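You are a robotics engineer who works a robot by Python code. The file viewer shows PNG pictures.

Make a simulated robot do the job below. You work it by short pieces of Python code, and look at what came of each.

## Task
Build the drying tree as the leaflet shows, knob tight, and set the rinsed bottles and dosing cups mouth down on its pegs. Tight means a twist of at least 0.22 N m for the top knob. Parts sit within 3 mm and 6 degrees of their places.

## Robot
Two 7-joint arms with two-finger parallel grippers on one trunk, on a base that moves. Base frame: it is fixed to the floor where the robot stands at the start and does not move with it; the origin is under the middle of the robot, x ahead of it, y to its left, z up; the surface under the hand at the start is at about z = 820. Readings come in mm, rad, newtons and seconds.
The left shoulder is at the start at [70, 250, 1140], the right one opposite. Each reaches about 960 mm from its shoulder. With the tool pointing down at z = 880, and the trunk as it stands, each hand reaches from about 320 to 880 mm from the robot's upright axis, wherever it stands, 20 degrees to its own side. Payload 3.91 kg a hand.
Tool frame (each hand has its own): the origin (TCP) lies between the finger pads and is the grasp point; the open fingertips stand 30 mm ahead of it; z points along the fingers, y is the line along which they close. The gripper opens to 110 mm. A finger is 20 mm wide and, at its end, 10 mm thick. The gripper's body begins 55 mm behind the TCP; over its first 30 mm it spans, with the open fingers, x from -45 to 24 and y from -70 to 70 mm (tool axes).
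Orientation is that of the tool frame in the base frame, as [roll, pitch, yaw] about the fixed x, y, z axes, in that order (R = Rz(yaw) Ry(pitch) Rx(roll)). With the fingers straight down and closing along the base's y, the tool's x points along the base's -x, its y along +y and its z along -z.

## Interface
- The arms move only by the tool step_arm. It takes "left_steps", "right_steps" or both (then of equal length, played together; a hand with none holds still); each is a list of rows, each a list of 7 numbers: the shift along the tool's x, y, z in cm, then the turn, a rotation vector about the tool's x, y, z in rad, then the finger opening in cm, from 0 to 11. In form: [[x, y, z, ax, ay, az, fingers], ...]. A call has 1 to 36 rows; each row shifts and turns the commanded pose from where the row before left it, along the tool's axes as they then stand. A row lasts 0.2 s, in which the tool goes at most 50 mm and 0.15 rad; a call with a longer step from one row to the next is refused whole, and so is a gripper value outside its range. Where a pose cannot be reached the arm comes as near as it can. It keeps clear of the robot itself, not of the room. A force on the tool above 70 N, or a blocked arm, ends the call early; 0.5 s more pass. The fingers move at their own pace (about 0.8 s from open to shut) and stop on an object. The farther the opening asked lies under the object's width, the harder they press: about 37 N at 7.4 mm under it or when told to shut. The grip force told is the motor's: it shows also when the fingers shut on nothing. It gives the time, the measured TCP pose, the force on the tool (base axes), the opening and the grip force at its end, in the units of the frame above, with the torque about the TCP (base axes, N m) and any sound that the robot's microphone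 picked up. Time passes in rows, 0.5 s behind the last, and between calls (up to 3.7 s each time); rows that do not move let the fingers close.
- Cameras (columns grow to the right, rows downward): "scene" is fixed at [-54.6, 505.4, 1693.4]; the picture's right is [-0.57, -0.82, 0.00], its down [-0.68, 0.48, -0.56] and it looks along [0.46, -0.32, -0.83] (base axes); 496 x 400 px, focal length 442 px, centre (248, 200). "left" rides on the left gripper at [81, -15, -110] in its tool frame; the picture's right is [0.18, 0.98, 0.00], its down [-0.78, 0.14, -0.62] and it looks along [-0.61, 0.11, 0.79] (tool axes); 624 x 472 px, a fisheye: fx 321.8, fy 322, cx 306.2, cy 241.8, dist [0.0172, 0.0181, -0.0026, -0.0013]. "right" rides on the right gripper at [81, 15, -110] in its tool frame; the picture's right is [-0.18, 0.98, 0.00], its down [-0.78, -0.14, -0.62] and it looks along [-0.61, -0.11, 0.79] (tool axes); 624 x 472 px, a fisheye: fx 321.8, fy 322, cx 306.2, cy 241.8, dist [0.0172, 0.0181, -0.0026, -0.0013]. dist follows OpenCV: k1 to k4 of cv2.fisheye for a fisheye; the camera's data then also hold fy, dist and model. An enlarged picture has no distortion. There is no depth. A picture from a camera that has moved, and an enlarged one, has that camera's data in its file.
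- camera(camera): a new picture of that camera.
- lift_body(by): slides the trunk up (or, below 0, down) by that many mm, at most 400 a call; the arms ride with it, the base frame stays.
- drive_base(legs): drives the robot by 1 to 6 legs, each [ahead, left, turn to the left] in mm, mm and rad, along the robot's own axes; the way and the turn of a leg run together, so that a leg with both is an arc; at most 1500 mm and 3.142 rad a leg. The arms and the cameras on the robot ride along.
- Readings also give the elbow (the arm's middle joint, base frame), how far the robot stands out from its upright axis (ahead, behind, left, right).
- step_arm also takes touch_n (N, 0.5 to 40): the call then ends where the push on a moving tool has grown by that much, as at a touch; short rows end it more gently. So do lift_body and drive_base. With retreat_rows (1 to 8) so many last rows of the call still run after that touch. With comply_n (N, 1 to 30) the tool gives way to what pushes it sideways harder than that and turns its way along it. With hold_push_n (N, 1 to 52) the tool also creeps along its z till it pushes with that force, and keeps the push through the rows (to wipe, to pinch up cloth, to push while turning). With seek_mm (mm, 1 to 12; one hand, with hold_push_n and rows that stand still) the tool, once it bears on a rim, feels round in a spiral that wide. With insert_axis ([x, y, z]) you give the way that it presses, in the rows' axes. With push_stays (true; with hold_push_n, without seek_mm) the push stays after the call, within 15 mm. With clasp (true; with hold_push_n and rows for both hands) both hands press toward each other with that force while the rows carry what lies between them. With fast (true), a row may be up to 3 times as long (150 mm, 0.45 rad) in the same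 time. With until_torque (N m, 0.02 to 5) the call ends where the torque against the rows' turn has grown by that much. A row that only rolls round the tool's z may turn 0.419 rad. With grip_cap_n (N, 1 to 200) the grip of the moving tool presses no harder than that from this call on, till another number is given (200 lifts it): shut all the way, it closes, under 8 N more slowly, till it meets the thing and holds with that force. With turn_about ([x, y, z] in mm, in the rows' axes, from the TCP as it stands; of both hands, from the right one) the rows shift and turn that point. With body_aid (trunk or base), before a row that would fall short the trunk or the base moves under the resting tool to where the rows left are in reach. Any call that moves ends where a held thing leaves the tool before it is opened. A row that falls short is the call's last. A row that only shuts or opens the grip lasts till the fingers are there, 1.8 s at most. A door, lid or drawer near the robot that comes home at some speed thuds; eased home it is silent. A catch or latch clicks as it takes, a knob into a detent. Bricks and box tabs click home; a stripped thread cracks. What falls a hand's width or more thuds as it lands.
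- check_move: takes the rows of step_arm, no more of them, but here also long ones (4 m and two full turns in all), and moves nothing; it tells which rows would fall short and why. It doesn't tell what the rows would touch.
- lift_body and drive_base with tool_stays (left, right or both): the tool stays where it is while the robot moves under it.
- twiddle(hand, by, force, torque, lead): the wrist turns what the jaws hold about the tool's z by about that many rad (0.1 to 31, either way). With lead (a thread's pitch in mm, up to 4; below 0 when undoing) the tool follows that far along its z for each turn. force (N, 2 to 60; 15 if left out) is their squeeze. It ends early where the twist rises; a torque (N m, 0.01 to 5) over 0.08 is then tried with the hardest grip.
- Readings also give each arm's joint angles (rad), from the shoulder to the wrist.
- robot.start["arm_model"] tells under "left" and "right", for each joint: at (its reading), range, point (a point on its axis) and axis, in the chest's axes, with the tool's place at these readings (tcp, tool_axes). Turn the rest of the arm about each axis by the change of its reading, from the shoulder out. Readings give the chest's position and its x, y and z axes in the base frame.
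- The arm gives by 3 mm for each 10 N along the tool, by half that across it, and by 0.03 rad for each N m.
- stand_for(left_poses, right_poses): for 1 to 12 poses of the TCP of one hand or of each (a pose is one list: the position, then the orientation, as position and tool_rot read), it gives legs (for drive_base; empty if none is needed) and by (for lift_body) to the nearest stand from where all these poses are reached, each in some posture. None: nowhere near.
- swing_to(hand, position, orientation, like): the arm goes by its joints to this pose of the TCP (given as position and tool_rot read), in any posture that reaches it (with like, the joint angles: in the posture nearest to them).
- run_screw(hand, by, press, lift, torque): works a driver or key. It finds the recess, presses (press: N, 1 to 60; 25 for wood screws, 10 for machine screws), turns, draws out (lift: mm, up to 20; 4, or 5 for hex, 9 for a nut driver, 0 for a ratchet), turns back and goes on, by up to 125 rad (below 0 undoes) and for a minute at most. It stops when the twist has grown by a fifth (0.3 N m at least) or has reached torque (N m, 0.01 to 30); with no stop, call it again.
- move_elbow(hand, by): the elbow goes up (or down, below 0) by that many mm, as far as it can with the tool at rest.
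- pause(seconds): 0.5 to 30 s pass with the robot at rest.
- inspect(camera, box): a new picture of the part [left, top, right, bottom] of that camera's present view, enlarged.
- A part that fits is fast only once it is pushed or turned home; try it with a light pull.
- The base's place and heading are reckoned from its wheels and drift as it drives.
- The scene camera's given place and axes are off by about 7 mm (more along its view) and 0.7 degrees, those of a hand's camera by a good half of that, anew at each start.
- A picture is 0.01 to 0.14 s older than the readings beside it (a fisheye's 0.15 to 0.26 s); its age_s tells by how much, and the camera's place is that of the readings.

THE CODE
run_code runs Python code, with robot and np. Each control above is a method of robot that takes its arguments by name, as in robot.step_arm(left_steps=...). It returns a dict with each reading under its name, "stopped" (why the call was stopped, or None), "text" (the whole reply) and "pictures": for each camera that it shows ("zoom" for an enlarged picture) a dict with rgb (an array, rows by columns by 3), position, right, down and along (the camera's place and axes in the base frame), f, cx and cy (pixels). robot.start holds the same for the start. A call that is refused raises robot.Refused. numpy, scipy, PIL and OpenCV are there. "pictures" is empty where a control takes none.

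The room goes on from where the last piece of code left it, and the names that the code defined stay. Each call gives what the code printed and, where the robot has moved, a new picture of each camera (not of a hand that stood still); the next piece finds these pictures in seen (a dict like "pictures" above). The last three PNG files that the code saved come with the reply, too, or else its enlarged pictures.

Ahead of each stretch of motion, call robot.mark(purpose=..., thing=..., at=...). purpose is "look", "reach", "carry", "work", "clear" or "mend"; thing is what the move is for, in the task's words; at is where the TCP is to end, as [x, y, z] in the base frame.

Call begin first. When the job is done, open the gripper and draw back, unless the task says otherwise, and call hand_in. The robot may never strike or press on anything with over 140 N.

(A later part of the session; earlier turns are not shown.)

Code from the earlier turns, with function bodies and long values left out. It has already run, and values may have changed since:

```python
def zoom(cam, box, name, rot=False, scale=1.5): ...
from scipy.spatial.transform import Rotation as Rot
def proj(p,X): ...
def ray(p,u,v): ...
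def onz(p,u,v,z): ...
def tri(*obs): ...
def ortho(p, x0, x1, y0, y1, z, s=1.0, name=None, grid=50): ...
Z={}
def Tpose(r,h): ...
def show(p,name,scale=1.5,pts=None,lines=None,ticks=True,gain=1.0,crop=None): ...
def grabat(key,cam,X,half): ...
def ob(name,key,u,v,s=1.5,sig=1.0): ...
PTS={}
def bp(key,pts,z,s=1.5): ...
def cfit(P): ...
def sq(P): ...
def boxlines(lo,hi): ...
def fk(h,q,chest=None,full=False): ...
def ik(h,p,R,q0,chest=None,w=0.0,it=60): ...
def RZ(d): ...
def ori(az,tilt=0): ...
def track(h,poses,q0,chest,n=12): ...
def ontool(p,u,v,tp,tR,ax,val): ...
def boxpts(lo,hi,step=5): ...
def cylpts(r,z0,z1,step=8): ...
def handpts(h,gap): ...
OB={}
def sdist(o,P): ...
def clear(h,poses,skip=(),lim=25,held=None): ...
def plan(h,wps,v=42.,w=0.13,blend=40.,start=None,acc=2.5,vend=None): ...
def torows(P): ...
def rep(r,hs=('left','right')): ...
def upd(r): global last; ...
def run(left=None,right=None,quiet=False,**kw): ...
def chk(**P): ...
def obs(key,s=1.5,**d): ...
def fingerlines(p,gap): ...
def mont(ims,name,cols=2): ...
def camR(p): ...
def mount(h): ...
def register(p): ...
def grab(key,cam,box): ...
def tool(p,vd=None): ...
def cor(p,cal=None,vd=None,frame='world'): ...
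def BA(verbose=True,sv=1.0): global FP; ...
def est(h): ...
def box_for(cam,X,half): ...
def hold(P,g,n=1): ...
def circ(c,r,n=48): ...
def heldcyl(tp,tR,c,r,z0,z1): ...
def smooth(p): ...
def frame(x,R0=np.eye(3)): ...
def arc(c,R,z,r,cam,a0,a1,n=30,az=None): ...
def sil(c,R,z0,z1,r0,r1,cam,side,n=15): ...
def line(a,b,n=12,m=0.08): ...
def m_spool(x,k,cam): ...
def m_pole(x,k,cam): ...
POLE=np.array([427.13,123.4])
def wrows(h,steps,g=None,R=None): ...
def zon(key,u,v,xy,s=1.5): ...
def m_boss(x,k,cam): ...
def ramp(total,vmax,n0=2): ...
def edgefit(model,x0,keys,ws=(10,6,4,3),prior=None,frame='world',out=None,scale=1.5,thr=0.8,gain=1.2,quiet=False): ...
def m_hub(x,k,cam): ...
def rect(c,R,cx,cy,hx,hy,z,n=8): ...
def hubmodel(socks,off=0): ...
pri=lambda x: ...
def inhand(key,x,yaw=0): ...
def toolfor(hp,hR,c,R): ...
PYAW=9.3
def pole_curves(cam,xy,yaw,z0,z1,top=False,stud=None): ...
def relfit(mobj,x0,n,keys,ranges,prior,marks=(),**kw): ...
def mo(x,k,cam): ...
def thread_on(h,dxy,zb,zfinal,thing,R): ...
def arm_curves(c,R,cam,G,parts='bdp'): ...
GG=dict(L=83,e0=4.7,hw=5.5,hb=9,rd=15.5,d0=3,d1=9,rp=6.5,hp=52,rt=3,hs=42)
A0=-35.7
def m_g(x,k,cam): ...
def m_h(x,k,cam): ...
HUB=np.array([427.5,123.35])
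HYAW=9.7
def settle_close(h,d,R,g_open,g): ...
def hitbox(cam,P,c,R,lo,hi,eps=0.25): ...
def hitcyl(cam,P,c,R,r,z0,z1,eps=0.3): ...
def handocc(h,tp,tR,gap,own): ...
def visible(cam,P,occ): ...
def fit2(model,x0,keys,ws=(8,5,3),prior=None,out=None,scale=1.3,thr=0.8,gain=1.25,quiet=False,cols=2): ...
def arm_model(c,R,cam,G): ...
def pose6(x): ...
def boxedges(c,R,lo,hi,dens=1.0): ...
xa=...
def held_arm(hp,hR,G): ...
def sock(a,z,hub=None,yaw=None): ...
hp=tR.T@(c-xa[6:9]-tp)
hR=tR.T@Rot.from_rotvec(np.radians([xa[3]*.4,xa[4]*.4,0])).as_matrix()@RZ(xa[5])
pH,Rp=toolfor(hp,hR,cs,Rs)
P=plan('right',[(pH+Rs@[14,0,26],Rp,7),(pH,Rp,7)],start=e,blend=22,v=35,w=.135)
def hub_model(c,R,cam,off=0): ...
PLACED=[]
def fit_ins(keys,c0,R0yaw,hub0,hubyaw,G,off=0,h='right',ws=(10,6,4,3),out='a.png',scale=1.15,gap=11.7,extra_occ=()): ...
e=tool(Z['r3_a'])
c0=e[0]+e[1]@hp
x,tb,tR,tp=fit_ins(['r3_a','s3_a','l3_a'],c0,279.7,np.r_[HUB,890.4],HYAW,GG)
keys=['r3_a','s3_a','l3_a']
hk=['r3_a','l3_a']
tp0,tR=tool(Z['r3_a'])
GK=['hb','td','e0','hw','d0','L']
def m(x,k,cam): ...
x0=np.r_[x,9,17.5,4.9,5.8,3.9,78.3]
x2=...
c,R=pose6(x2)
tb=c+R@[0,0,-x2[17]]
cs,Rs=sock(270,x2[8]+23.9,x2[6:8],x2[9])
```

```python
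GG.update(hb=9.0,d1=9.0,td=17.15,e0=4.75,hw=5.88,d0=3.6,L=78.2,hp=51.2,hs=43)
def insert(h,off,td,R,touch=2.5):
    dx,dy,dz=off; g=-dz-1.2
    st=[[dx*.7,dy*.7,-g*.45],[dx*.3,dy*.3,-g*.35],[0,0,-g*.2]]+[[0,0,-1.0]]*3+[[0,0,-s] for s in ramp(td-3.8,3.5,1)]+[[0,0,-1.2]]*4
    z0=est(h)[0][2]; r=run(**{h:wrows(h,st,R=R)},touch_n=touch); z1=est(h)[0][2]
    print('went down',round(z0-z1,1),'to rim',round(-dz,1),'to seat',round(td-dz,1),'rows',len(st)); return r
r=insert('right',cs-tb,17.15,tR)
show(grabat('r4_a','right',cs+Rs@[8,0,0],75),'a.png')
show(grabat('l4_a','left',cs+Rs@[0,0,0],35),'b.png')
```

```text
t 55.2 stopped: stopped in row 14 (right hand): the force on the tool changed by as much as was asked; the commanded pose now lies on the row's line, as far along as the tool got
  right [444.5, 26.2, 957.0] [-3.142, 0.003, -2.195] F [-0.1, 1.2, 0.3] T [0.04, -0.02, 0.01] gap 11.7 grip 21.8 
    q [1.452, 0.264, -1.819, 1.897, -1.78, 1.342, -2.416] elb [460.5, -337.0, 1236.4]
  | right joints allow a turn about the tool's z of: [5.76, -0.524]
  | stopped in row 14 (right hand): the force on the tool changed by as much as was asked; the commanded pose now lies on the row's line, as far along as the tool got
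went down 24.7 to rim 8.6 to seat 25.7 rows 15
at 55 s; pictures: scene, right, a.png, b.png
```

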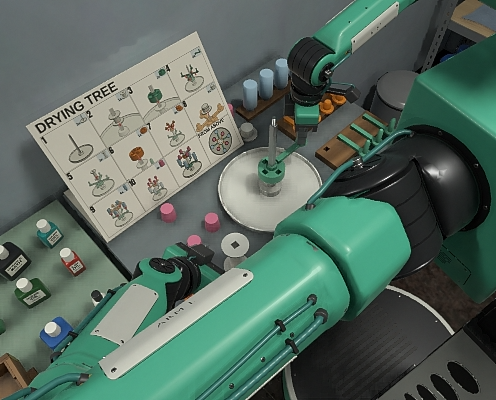

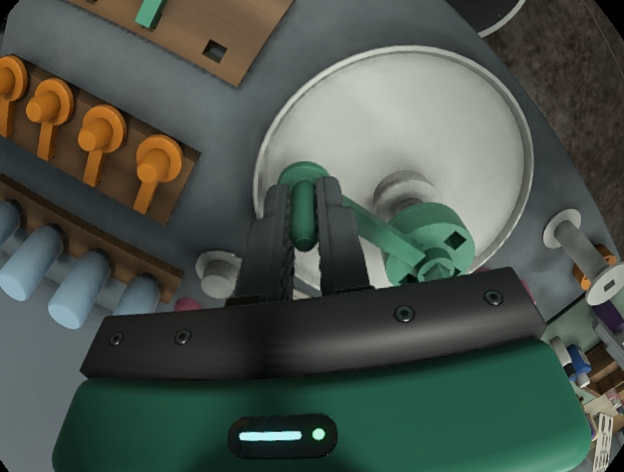

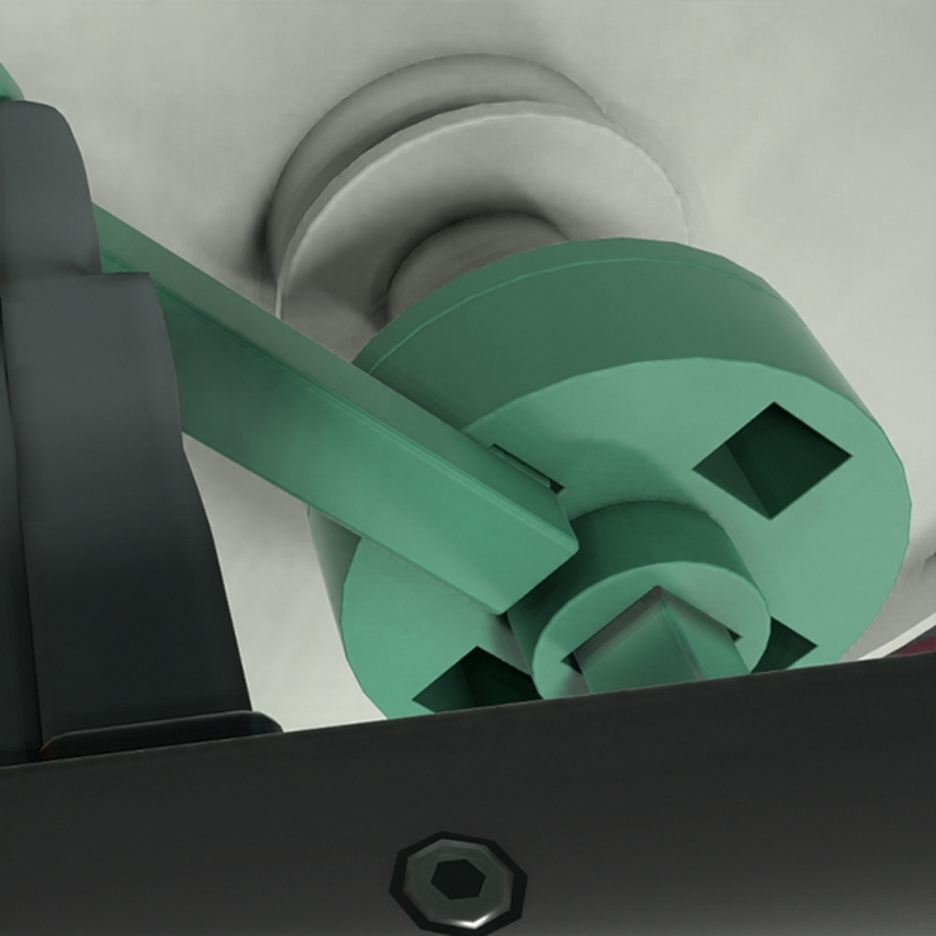

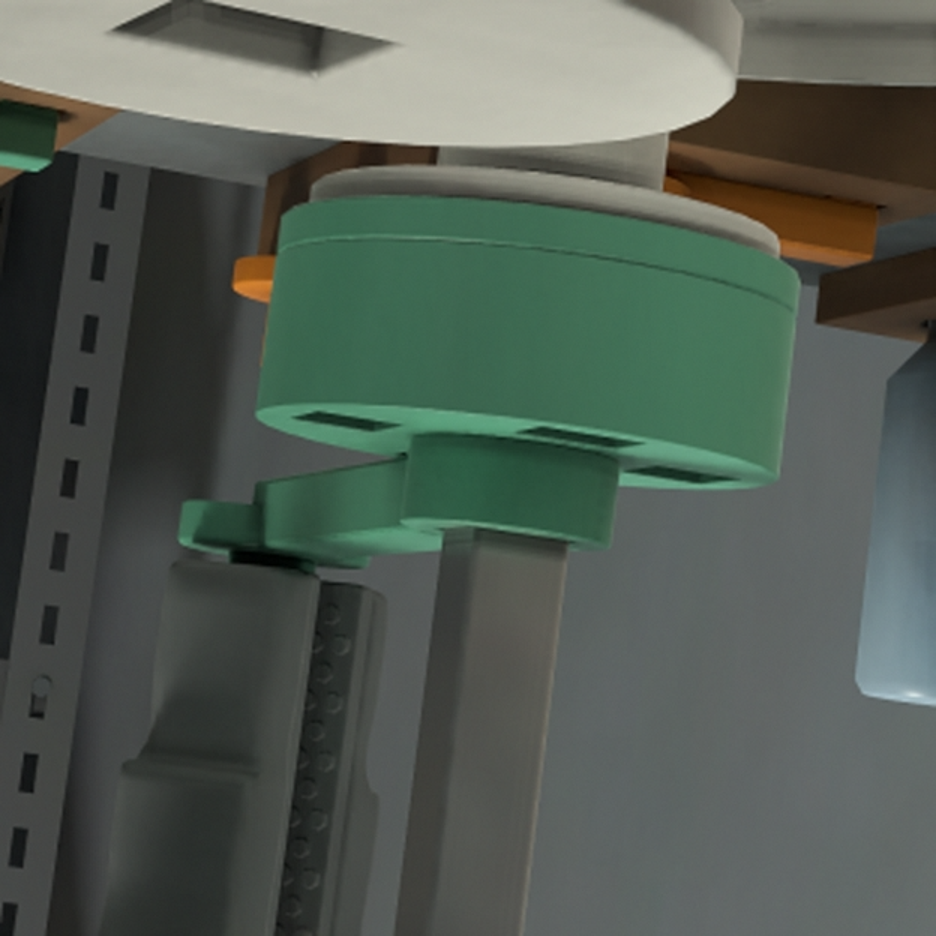

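```python
def add_placed(name,a,G,z,hub=None,yaw=None):
    c,R=sock(a,z,hub,yaw); PLACED.append((c,R,dict(G))); pc=c+R@[G['L'],0,0]; mid=c+R@[G['L']/2,0,0]
    OB[name+'peg']=('cyl',pc[0],pc[1],G['rp'],z,z+G['hp']); OB[name+'disc']=('cyl',pc[0],pc[1],G['rd'],z+G['d0'],z+G['d1'])
    OB[name+'bar']=('box',mid[0],mid[1],np.degrees(np.arctan2(R[1,0],R[0,0])),G['L']/2+5,6,z,z+G['hb'])
HUB=np.array([427.4,123.3]); add_placed('gR',270,GG,914.3)
def look_rack(key,pegxy,G,yaw0=189.3,z0=840.0,gap=36,out='a.png',half=110):
    e=est('right'); c0=np.r_[pegxy,z0]-RZ(yaw0)@[G['L'],0,0]
    grabat(key,'right',c0+RZ(yaw0)@[G['L']*.62,0,15],half); tp,tR=tool(Z[key])
    def m(x,k,cam):
        c,R=pose6([*x[:3],0,0,x[3]]); o,oc=arm_model(c,R,cam,G)
        return o,oc+handocc('right',tp,tR,gap,True)+[('b',c,R,[-60,-60,-40],[G['L']-14,60,-.3])],np.zeros(3)
    x=fit2(m,np.r_[c0,yaw0],[key],ws=(14,9,5,3),prior=lambda x:np.r_[(x[:3]-c0)/2,(x[3]-yaw0)/1.5],out=out,scale=1.3)
    pg=x[:3]+RZ(x[3])@[G['L'],0,0]; print('peg-tcp',pg-tp); return x,pg,tp,tR
def goto_peg(q,via=(),gap=36,zg=886,az=A0,rise=50,thing=''):
    e=est('right'); P=[e,(e[0],e[1],30.)]
    P+=plan('right',[(e[0]+[0,0,rise+15],e[1],32)]+list(via)+[([q[0],q[1],zg+72],ori(az),gap),([q[0],q[1],zg],ori(az),gap)],start=P[-1],blend=[15]+[50]*len(via)+[30],w=.145,v=42)[1:]
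    print(len(P),clear('right',P[1:],lim=15)); chk(right=P)
    robot.mark(purpose='reach',thing=thing,at=P[-1][0].tolist()); return P
P=goto_peg(PTS['Q2'],thing='green arm 2')
r=run(right=P)
x,pg,tp,tR=look_rack('r5_a',PTS['Q2'][:2],GG)
show(grabat('s5_a','scene',np.r_[HUB,925]+[8,-45,0],36),'b.png',2)
```

```text
18 [(3.4, 'gRbar', 'finger', 0), (3.5, 'gRdisc', 'finger', 0), (7.5, 'grack', 'finger', 16), (7.8, 'Qd2', 'finger', 16), (8.6, 'gRpeg', 'finger', 0), (11.1, 'Q2', 'finger', 16), (13.9, 'Qd3', 'finger', 16)]
every row is in reach
t 59.5 stopped: None
  right [370.7, -125.7, 886.4] [3.14, 0.001, 2.515] F [0.3, 0.1, 0.3] T [0.01, 0.01, -0.02] gap 35.8 grip 0.0 
    q [1.216, 0.677, -1.862, 2.201, -2.114, 1.34, -0.885] elb [374.0, -487.1, 1172.9]
  | right joints allow a turn about the tool's z of: [4.538, -2.443]
fit [ 450.76 -112.97  841.47  189.25] 
 sd [0.07 0.07 0.14 0.06] n [134] med 0.4
peg-tcp [  2.135   1.149 -45.751]
at 60 s; pictures: scene, right, a.png, b.png
```

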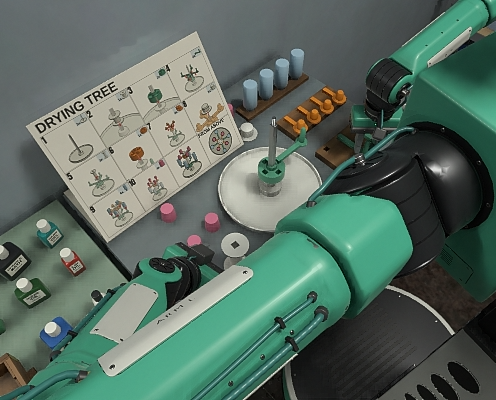

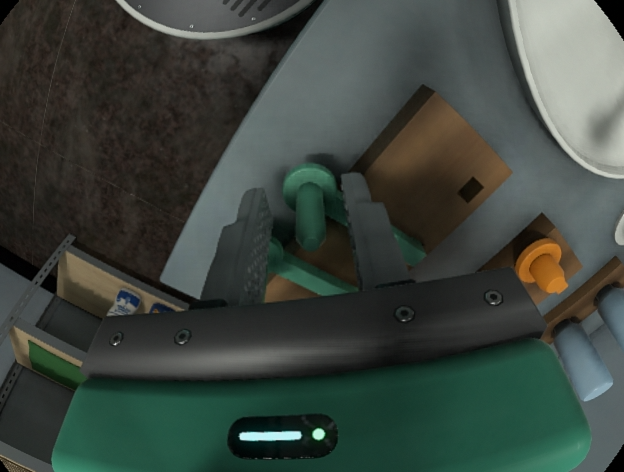

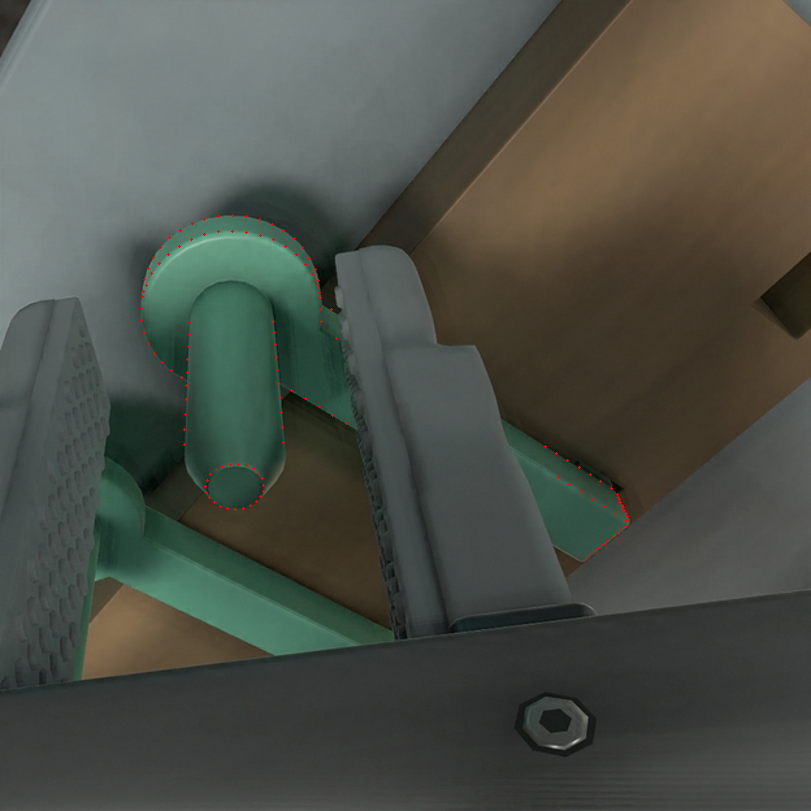

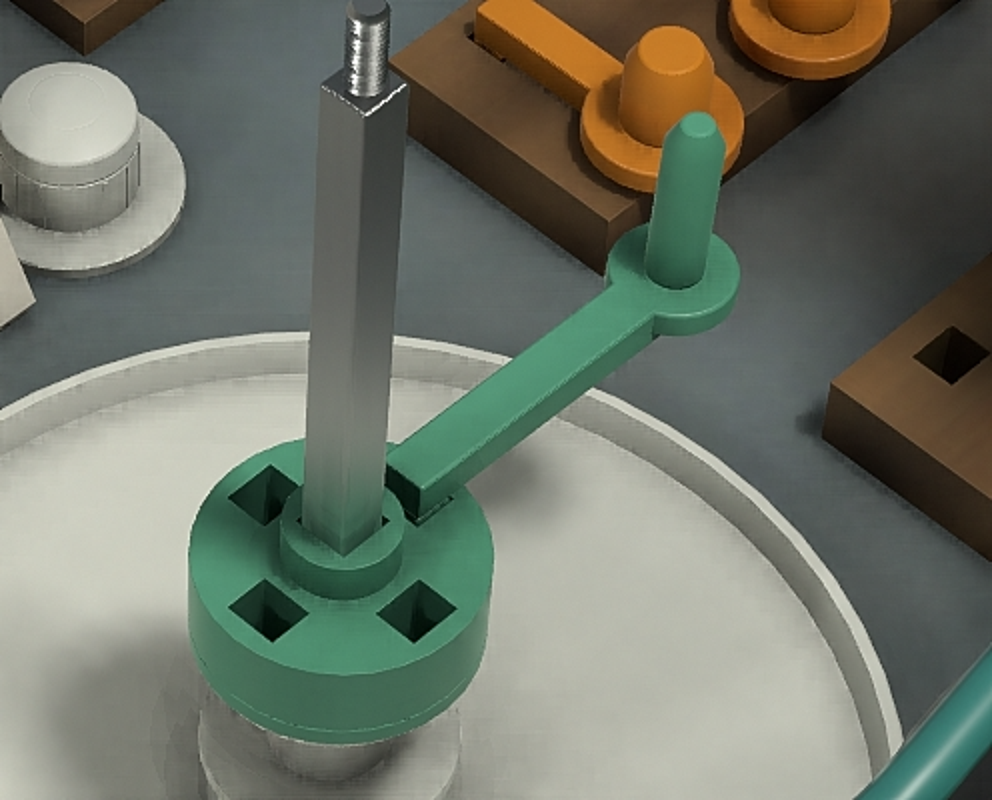

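```python
def grip_arm(x,pg,tp,tR,G,dz=42.6,gopen=24,g=7,thing=''):
    d=pg+[0,0,dz]-tp; robot.mark(purpose='reach',thing=thing,at=(tp+d).tolist())
    r=settle_close('right',d,tR,gopen,g)
    hp=tR.T@(x[:3]-(tp+d)); hR=tR.T@RZ(x[3]); return r,hp,hR
def carry_plan(hp,hR,a,zh,via,G,hub=None,yaw=None,lift=50,g=7.,back=14):
    cs,Rs=sock(a,zh,hub,yaw); pH,Rp=toolfor(hp,hR,cs,Rs); e=est('right'); e=(e[0],e[1],g)
    P=plan('right',[(e[0]+[0,0,lift],e[1],g)]+[(p,ori(z),g) for p,z in via]+[(pH+Rs@[back,0,24],Rp,g),(pH,Rp,g)],start=e,blend=[22]+[60]*len(via)+[20],v=40,w=.145)
    print(len(P),clear('right',P[2:],held=held_arm(hp,hR,G),lim=16)); chk(right=P); return P,cs,Rs
def hover_fit(n,a,hp,hR,G,hubz=890.3,hub=None,yaw=None,off=0,left=True,gap=11.7,**kw):
    hub=HUB if hub is None else hub; yaw=HYAW if yaw is None else yaw
    e=est('right'); c0=e[0]+e[1]@hp; Rw=e[1]@hR; y0=np.degrees(np.arctan2(Rw[1,0],Rw[0,0])); y0=yaw+a+((y0-yaw-a+180)%360-180)
    cs,Rs=sock(a,hubz+33,hub,yaw); keys=[f'r{n}',f's{n}']
    grabat(keys[0],'right',cs+Rs@[12,0,0],85); grabat(keys[1],'scene',cs+Rs@[6,0,0],24)
    if left: est('left'); keys.append(f'l{n}'); grabat(keys[2],'left',cs+Rs@[5,0,0],38)
    x,tb,tR,tp=fit_ins(keys,c0,y0,np.r_[hub,hubz],yaw-off,G,off=off,gap=gap,**kw)
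    cs,Rs=sock(a,x[8]+23.9,x[6:8],x[9]+off); print('offset',cs-tb,'yaw err',x[9]+off+a-x[5]); return x,cs-tb,tR
r,hp,hR=grip_arm(x,pg,tp,tR,GG,thing='green arm 2')
for k in('Q2','Qd2'): OB.pop(k)
P,cs,Rs=carry_plan(hp,hR,90,936.5,[([335,-10,1015],A0),([300,110,1015],A0-8),([335,215,1012],-88)],GG,lift=70)
```

```text
t 60.9 stopped: None
  right [372.3, -125.0, 882.8] [-3.137, -0.001, 2.514] F [0.7, -0.2, 0.5] T [-0.01, -0.04, 0.02] gap 11.7 grip 22.9 
    q [1.211, 0.668, -1.864, 2.183, -2.112, 1.337, -0.892] elb [372.7, -482.5, 1172.4]
  | left_mean force: [0.19, -0.17, 0.19]
  | right_mean force: [-0.11, 0.11, 0.09]
  | right joints allow a turn about the tool's z of: [4.538, -2.443]
22 [(3.5, 'ghubb', 'held', 19), (4.7, 'grack', 'held', 0), (4.8, 'ghub', 'held', 19), (7.4, 'pole', 'held', 19)]
every row is in reach
at 61 s; pictures: scene, right
```

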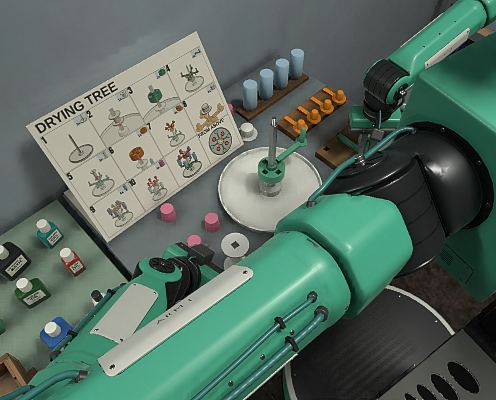

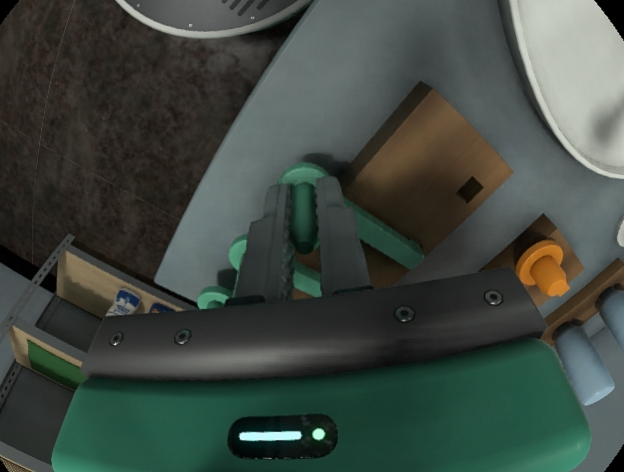

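```python
robot.mark(purpose='carry',thing='green arm 2',at=(P[-1][0]-[0,0,22]).tolist())
r=run(right=P)
x,off,tR=hover_fit('6',90,hp,hR,GG)
```

```text
t 65.6 stopped: None
  right [408.5, 221.2, 979.9] [3.14, -0.005, 0.959] F [1.0, 0.1, 0.2] T [-0.02, 0.02, 0.02] gap 11.7 grip 22.9 
    q [1.215, -0.197, -1.552, 1.517, -1.93, 1.632, 0.742] elb [434.7, -154.3, 1153.8]
  | right joints allow a turn about the tool's z of: [2.443, -3.665]
fit [422.4  145.41 938.88   0.39  -0.03  99.75 426.97 123.16 890.23   9.74  -0.31  -0.22  -0.45   0.09  -0.24  -0.05] 
 sd [0.12 0.1  0.18 0.03 0.08 0.05 0.12 0.09 0.18 0.09 0.12 0.14 0.22 0.2  0.3  0.18] n [296, 314, 396] med 0.44
offset [ 1.012 -1.669 -7.597] yaw err -0.017106796048167894
at 66 s; pictures: scene, right, a.png
```

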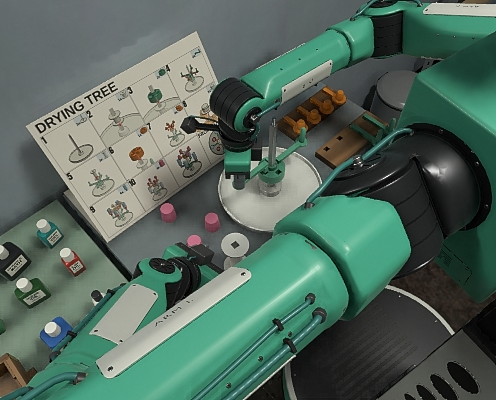

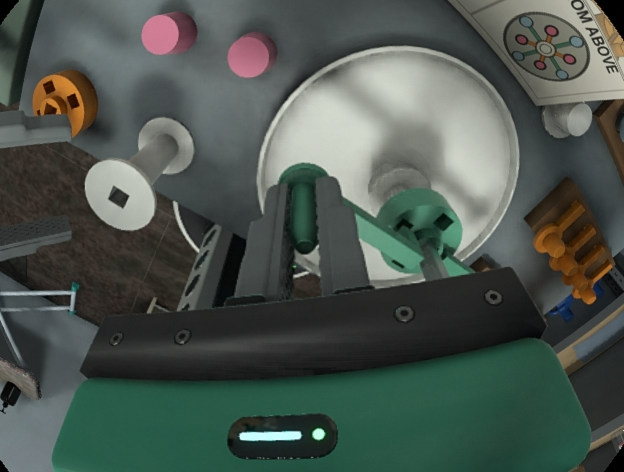

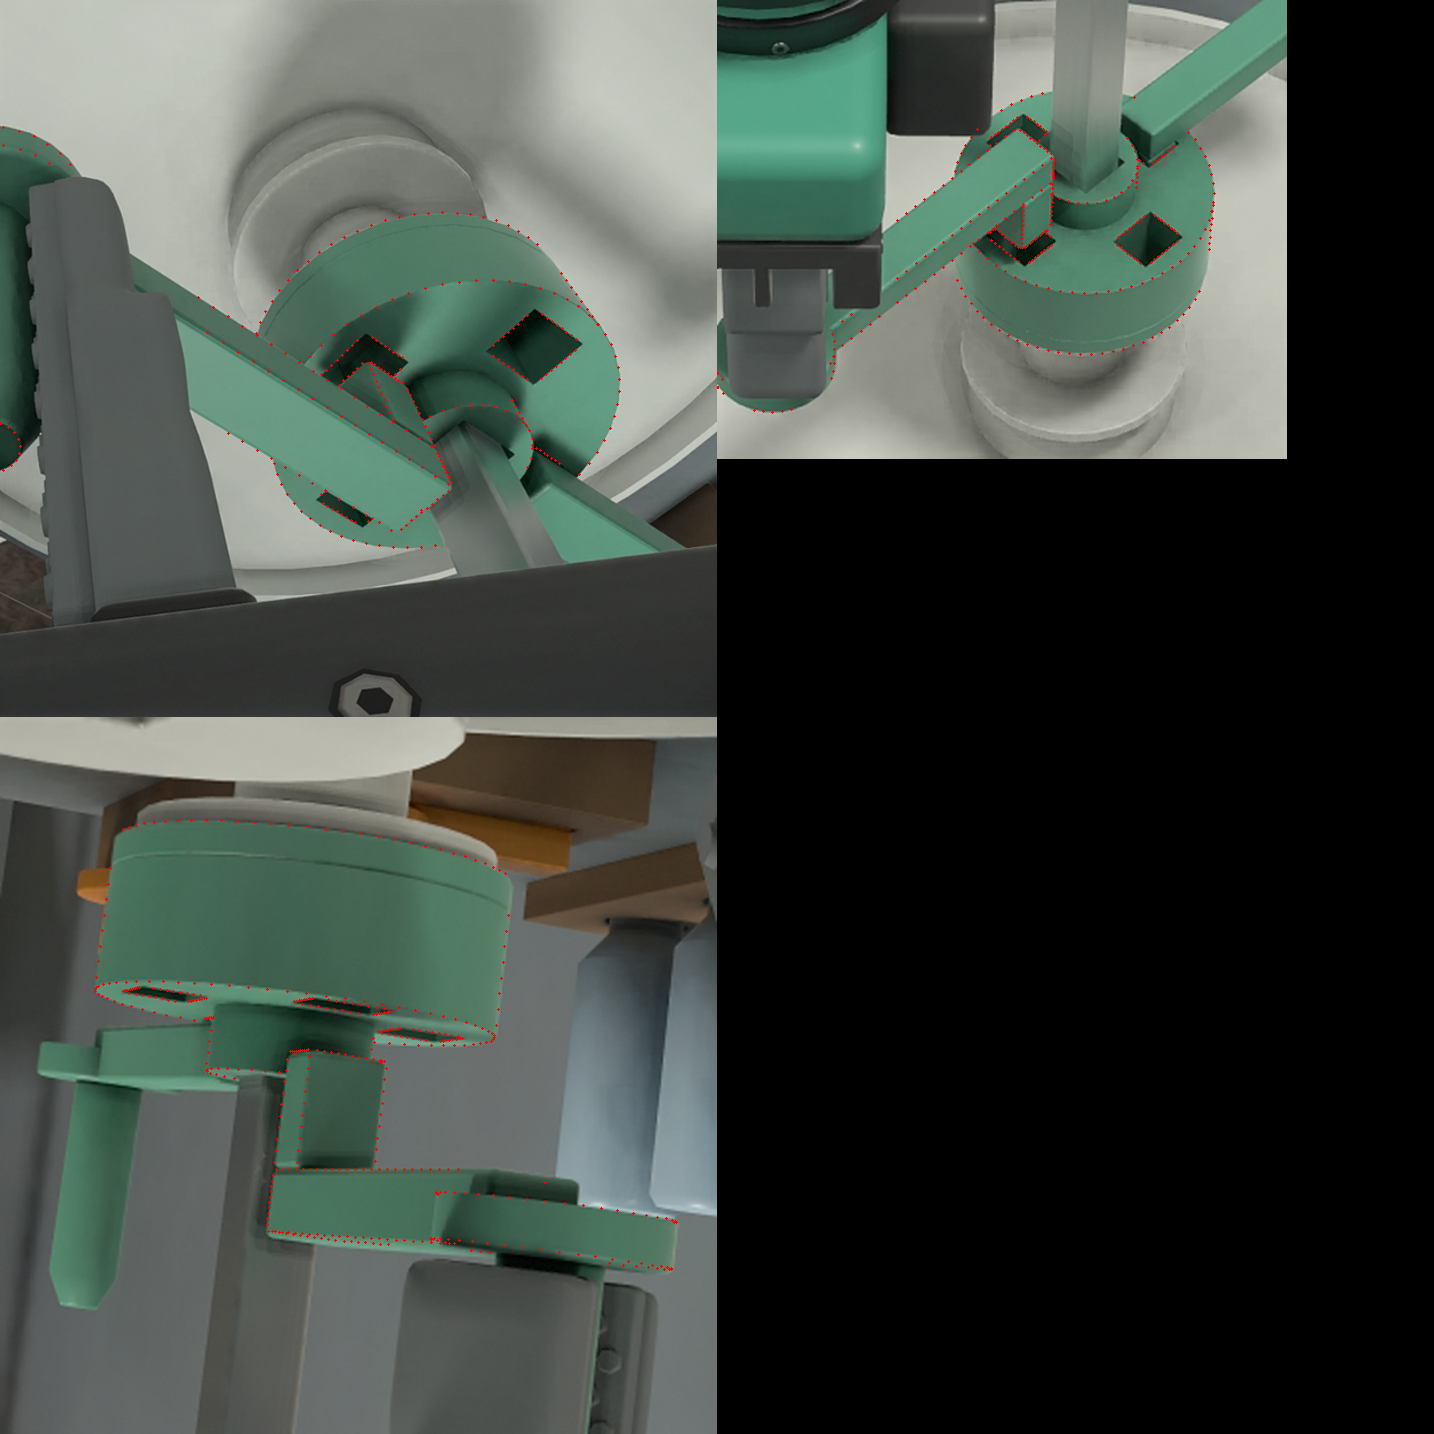

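```python
def seated(h,off,td,R):
    z0=est(h)[0][2]; r=insert(h,off,td,R); z1=est(h)[0][2]
    return (z0-z1)>td-off[2]-3.5
ok=seated('right',off,17.15,tR); print(ok)
show(grabat('s7','scene',np.r_[HUB,920],24),'b.png',1.5)
if ok:
    add_placed('gL',90,GG,914.3)
    P=goto_peg(PTS['Q3'],via=[([325,150,1028],ori(-90),36),([335,-30,1015],ori(-45),36)],thing='green arm 3')
    r=run(right=P)
    x,pg,tp,tR=look_rack('r7_a',PTS['Q3'][:2],GG)
```

```text
t 67.3 stopped: stopped in row 6 (right hand): the force on the tool changed by as much as was asked; the commanded pose now lies on the row's line, as far along as the tool got
  right [410.8, 219.6, 972.3] [3.14, -0.005, 0.959] F [-0.1, 0.4, 0.8] T [0.0, 0.0, 0.03] gap 11.7 grip 22.3 
    q [1.208, -0.192, -1.562, 1.513, -1.937, 1.621, 0.735] elb [433.1, -151.6, 1153.2]
  | right joints allow a turn about the tool's z of: [2.443, -3.665]
  | stopped in row 6 (right hand): the force on the tool changed by as much as was asked; the commanded pose now lies on the row's line, as far along as the tool got
went down 8.1 to rim 7.6 to seat 24.7 rows 15
False
at 67 s; pictures: scene, right, b.png
```

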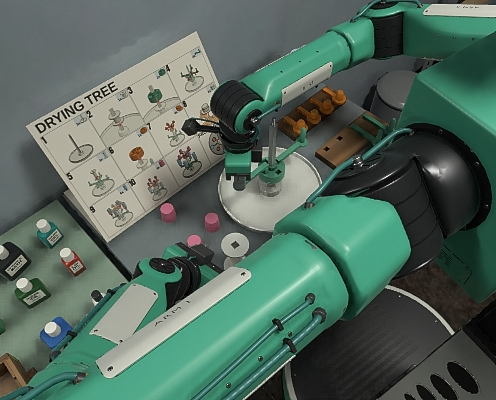

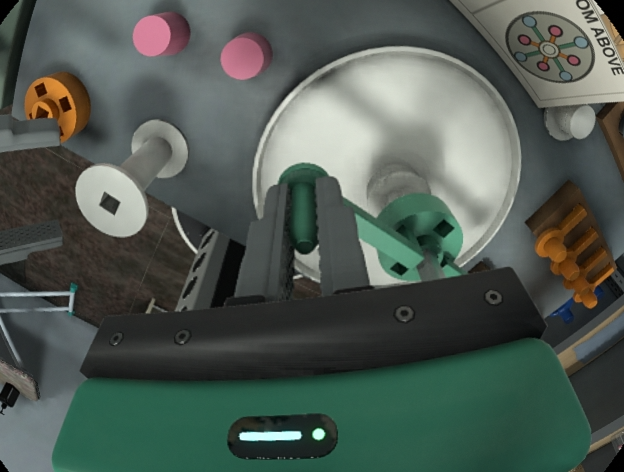

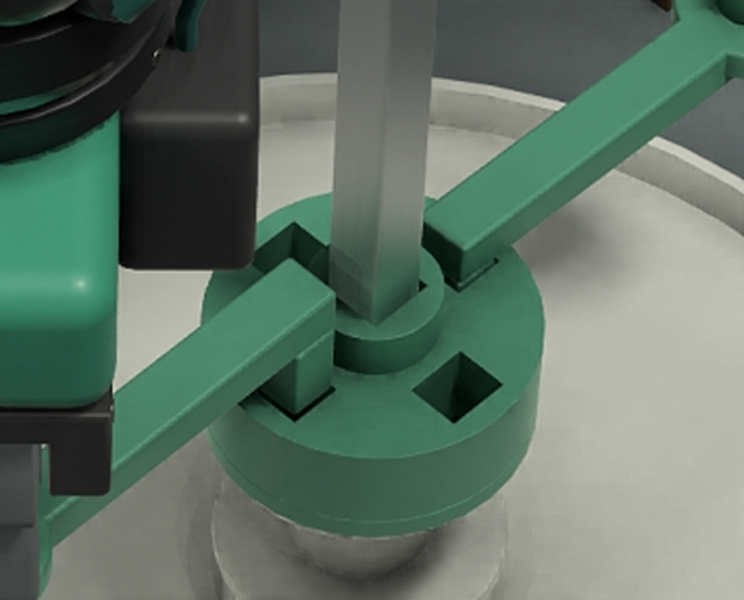

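```python
GG.update(hb=9.4,d1=9.4)
x,off,tR=hover_fit('7b',90,hp,hR,GG,ws=(8,5,3,2.5),scale=1.4)
print(RZ(HYAW+90).T@off)
```

```text
fit [424.44 143.23 930.68   0.15  -0.4   99.72 427.15 123.15 890.24   9.5    0.45  -1.44  -0.11   0.05   0.82  -0.27] 
 sd [0.12 0.1  0.19 0.05 0.11 0.05 0.12 0.1  0.18 0.09 0.12 0.15 0.22 0.22 0.34 0.19] n [265, 296, 311] med 0.39
offset [-0.872  0.584  0.613] yaw err -0.22395421756201017
[0.722 0.761 0.613]
at 67 s; pictures: a.png
```

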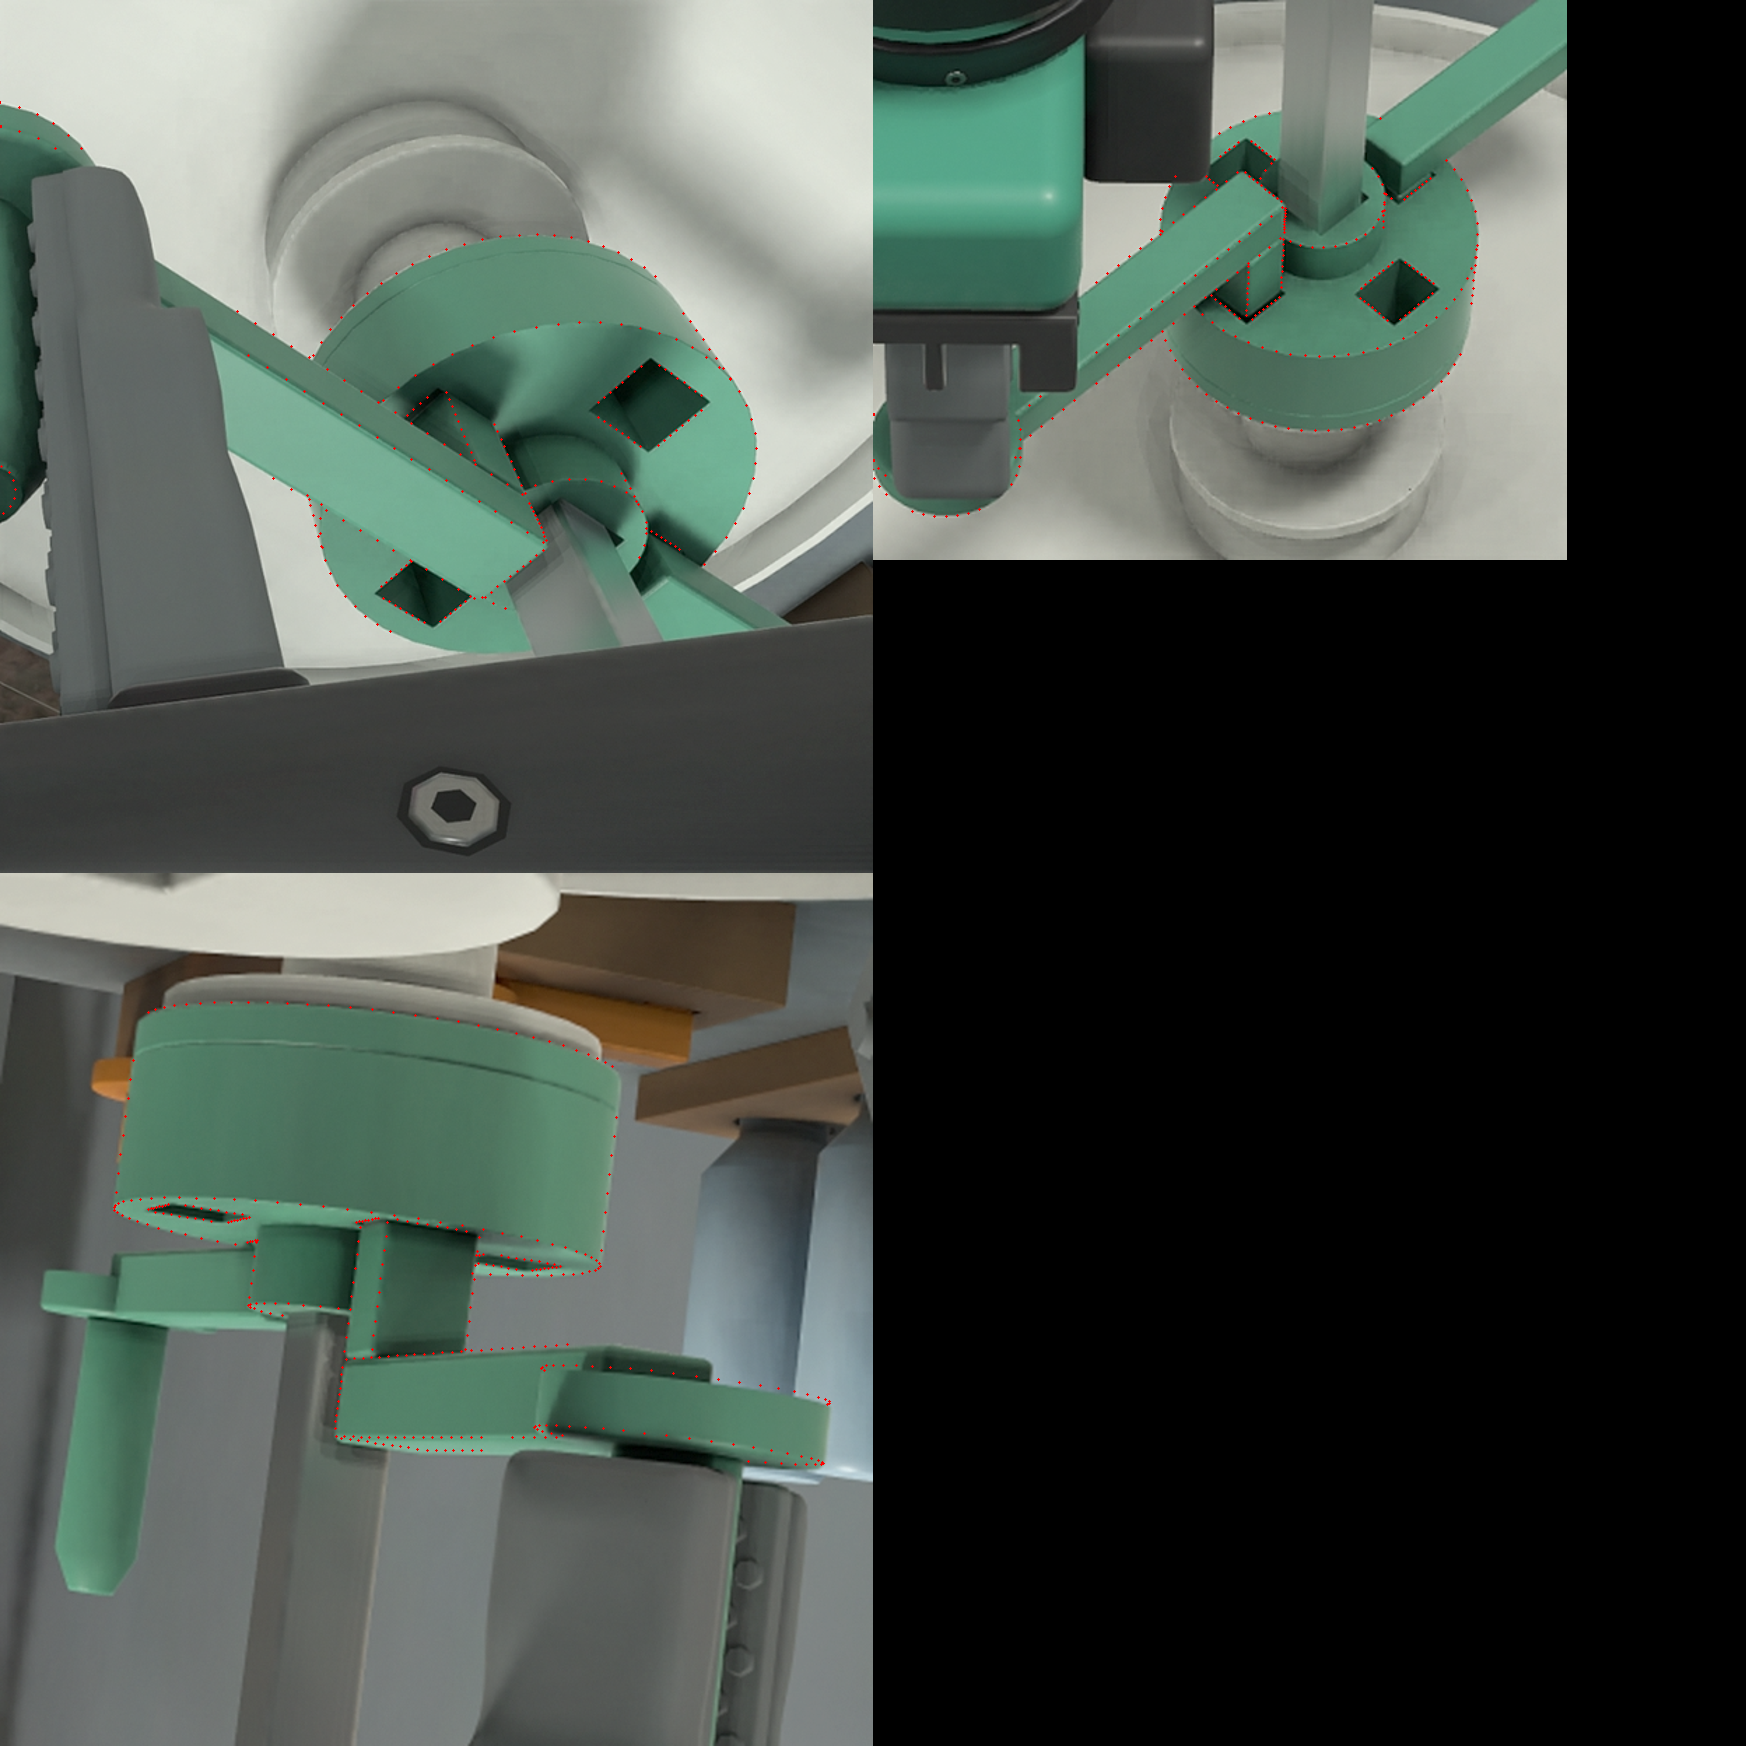

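```python
def reinsert(h,off,td,R,touch=3):
    dx,dy,dz=off
    st=[[dx*.5,dy*.5,.3],[dx*.5,dy*.5,0]]+[[0,0,-.8]]*3+[[0,0,-s] for s in ramp(td-4.5,3.5,1)]+[[0,0,-1.2]]*4
    z0=est(h)[0][2]; r=run(**{h:wrows(h,st,R=R)},touch_n=touch); z1=est(h)[0][2]
    print('went down',round(z0-z1,1),'to seat',round(td-dz,1),'rows',len(st)); return (z0-z1)>td-dz-3.5
ok=reinsert('right',off,17.15,tR); print(ok)
show(grabat('s7','scene',np.r_[HUB,920],24),'b.png',1.5)
```

```text
t 70.4 stopped: stopped in row 13 (right hand): the force on the tool changed by as much as was asked; the commanded pose now lies on the row's line, as far along as the tool got
  right [409.7, 219.7, 954.8] [3.14, -0.003, 0.959] F [-0.5, 1.0, -0.7] T [-0.01, -0.02, -0.02] gap 11.7 grip 22.7 
    q [1.189, -0.194, -1.585, 1.496, -1.955, 1.597, 0.726] elb [429.1, -152.3, 1145.2]
  | right joints allow a turn about the tool's z of: [2.443, -3.665]
  | stopped in row 13 (right hand): the force on the tool changed by as much as was asked; the commanded pose now lies on the row's line, as far along as the tool got
went down 16.8 to seat 16.5 rows 14
True
at 70 s; pictures: scene, right, b.png
```

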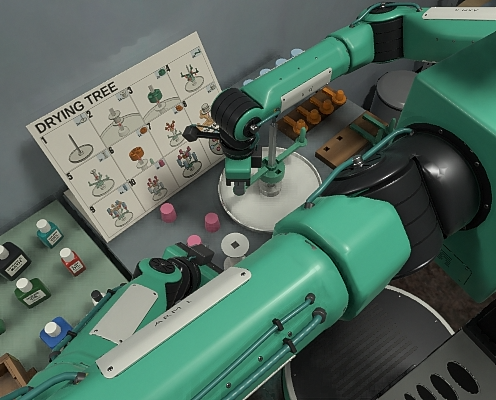

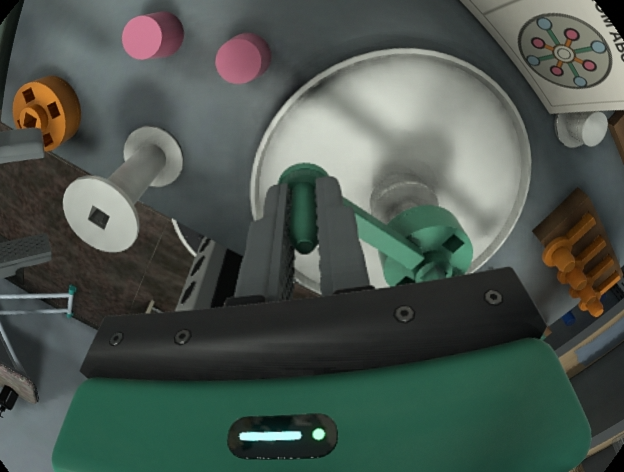

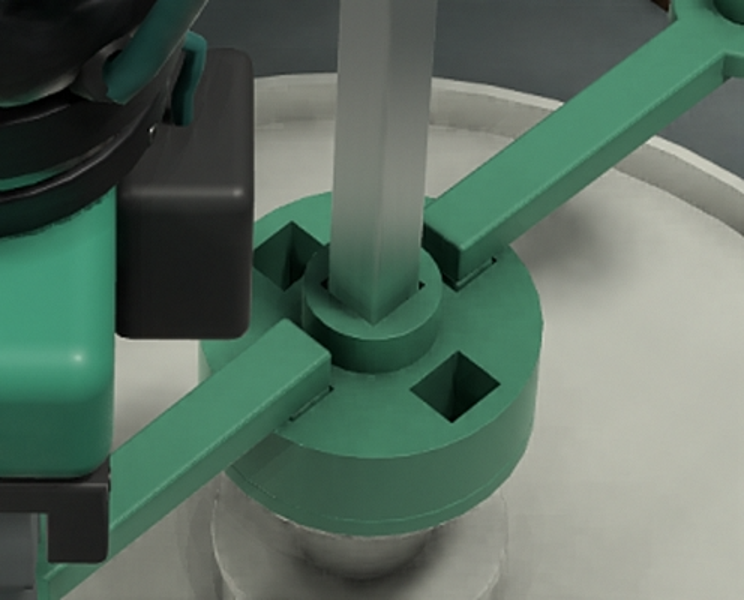

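```python
add_placed('gL',90,GG,914.3)
P=goto_peg(PTS['Q3'],via=[([330,160,1028],ori(-95),36),([335,-30,1015],ori(-50),36)],thing='green arm 3')
r=run(right=P)
x,pg,tp,tR=look_rack('r8_a',PTS['Q3'][:2],GG)
```

```text
21 [(2.1, 'gLbar', 'finger', 0), (2.3, 'gLdisc', 'finger', 0), (7.5, 'grack', 'finger', 19), (7.9, 'Qd3', 'finger', 19), (8.2, 'gLpeg', 'finger', 0), (11.1, 'Q3', 'finger', 18), (14.1, 'Qd4', 'finger', 19)]
every row is in reach
t 75.0 stopped: None
  right [378.1, -177.0, 886.2] [-3.14, 0.006, 2.515] F [0.6, -0.3, 0.3] T [0.03, 0.0, 0.0] gap 35.9 grip 0.0 
    q [1.203, 0.826, -1.838, 2.224, -2.117, 1.321, -1.011] elb [333.1, -530.5, 1177.7]
  | right joints allow a turn about the tool's z of: [4.712, -2.269]
fit [ 456.32 -164.71  837.67  189.16] 
 sd [0.07 0.07 0.15 0.06] n [132] med 0.33
peg-tcp [  1.614   0.613 -48.158]
at 75 s; pictures: scene, right, a.png
```

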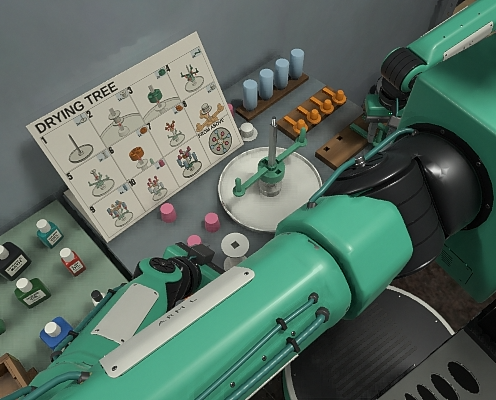

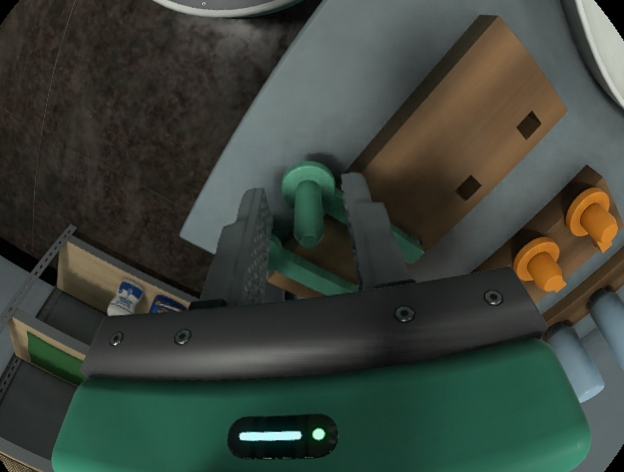

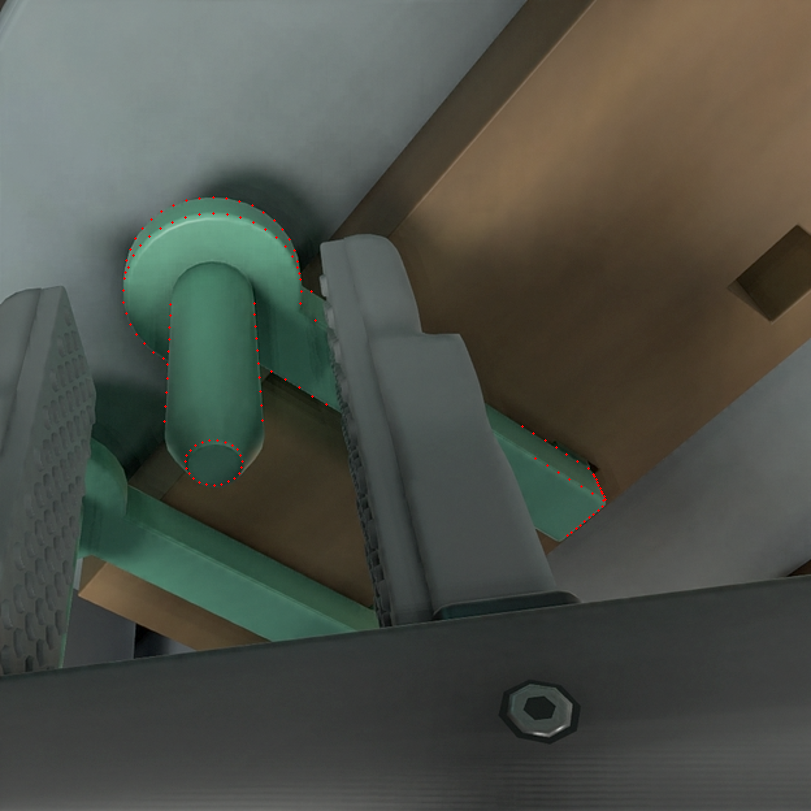

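```python
def carry_plan(hp,hR,a,zh,via,G,hub=None,yaw=None,lift=50,g=7.,back=14,up=24):
    cs,Rs=sock(a,zh,hub,yaw); pH,Rp=toolfor(hp,hR,cs,Rs); e=est('right'); e=(e[0],e[1],g)
    P=plan('right',[(e[0]+[0,0,lift],e[1],g)]+[(p,ori(z),g) for p,z in via]+[(pH+Rs@[back,0,up+14],Rp,g),(pH+[0,0,up],Rp,g),(pH+[0,0,5],Rp,g)],start=e,blend=[22]+[60]*len(via)+[14,8],v=40,w=.145)
    P+=[(pH+[0,0,2],Rp,g),(pH,Rp,g)]
    c=clear('right',P[2:],held=held_arm(hp,hR,G),lim=16); print(len(P),c); chk(right=P); return P,c
r,hp,hR=grip_arm(x,pg,tp,tR,GG,dz=44,thing='green arm 3')
for k in('Q3','Qd3'): OB.pop(k)
P,c=carry_plan(hp,hR,0,935.5,[([460,-120,1025],-95),([550,10,1035],-170)],GG,lift=75,back=22)
if 10<r['right_finger_gap']<13 and c[0][0]>2.5:
    robot.mark(purpose='carry',thing='green arm 3',at=(P[-1][0]-[0,0,22]).tolist())
    r=run(right=P)
    x,off,tR=hover_fit('9',0,hp,hR,GG)
```

```text
t 76.7 stopped: None
  right [381.1, -175.9, 882.5] [-3.135, 0.006, 2.514] F [1.1, 0.3, -0.1] T [0.02, -0.04, 0.01] gap 11.9 grip 22.1 
    q [1.196, 0.819, -1.84, 2.21, -2.119, 1.318, -1.014] elb [334.7, -529.0, 1174.8]
  | left_mean force: [-0.04, -0.13, 0.24]
  | right_mean force: [0.01, -0.04, 0.01]
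  | right joints allow a turn about the tool's z of: [4.712, -2.269]
30 [(3.1, 'grack', 'held', 0), (3.9, 'ghub', 'held', 27), (3.9, 'ghubb', 'held', 27), (7.7, 'pole', 'held', 27), (14.1, 'gLbar', 'held', 25), (14.1, 'gRbar', 'held', 25)]
every row is in reach
t 82.9 stopped: None
  right [525.0, 138.8, 980.3] [-3.136, 0.0, -0.621] F [0.4, 0.1, -0.4] T [0.02, -0.03, 0.01] gap 11.9 grip 21.9 
    q [1.253, -0.007, -1.487, 1.44, -1.901, 1.6, 2.046] elb [446.2, -226.8, 1168.2]
  | right joints allow a turn about the tool's z of: [1.222, -5.061]
fit [447.29 127.42 939.24  -0.05   0.79  10.27 427.33 123.53 890.3    9.56   0.25  -0.83   1.97   0.04  -1.74   0.21] 
 sd [0.13 0.1  0.19 0.16 0.09 0.08 0.12 0.1  0.18 0.1  0.17 0.1  0.24 0.23 0.36 0.19] n [229, 245, 217] med 0.41
offset [ 0.992 -0.382 -7.891] yaw err -0.711051457566171
at 83 s; pictures: scene, right, a.png
```

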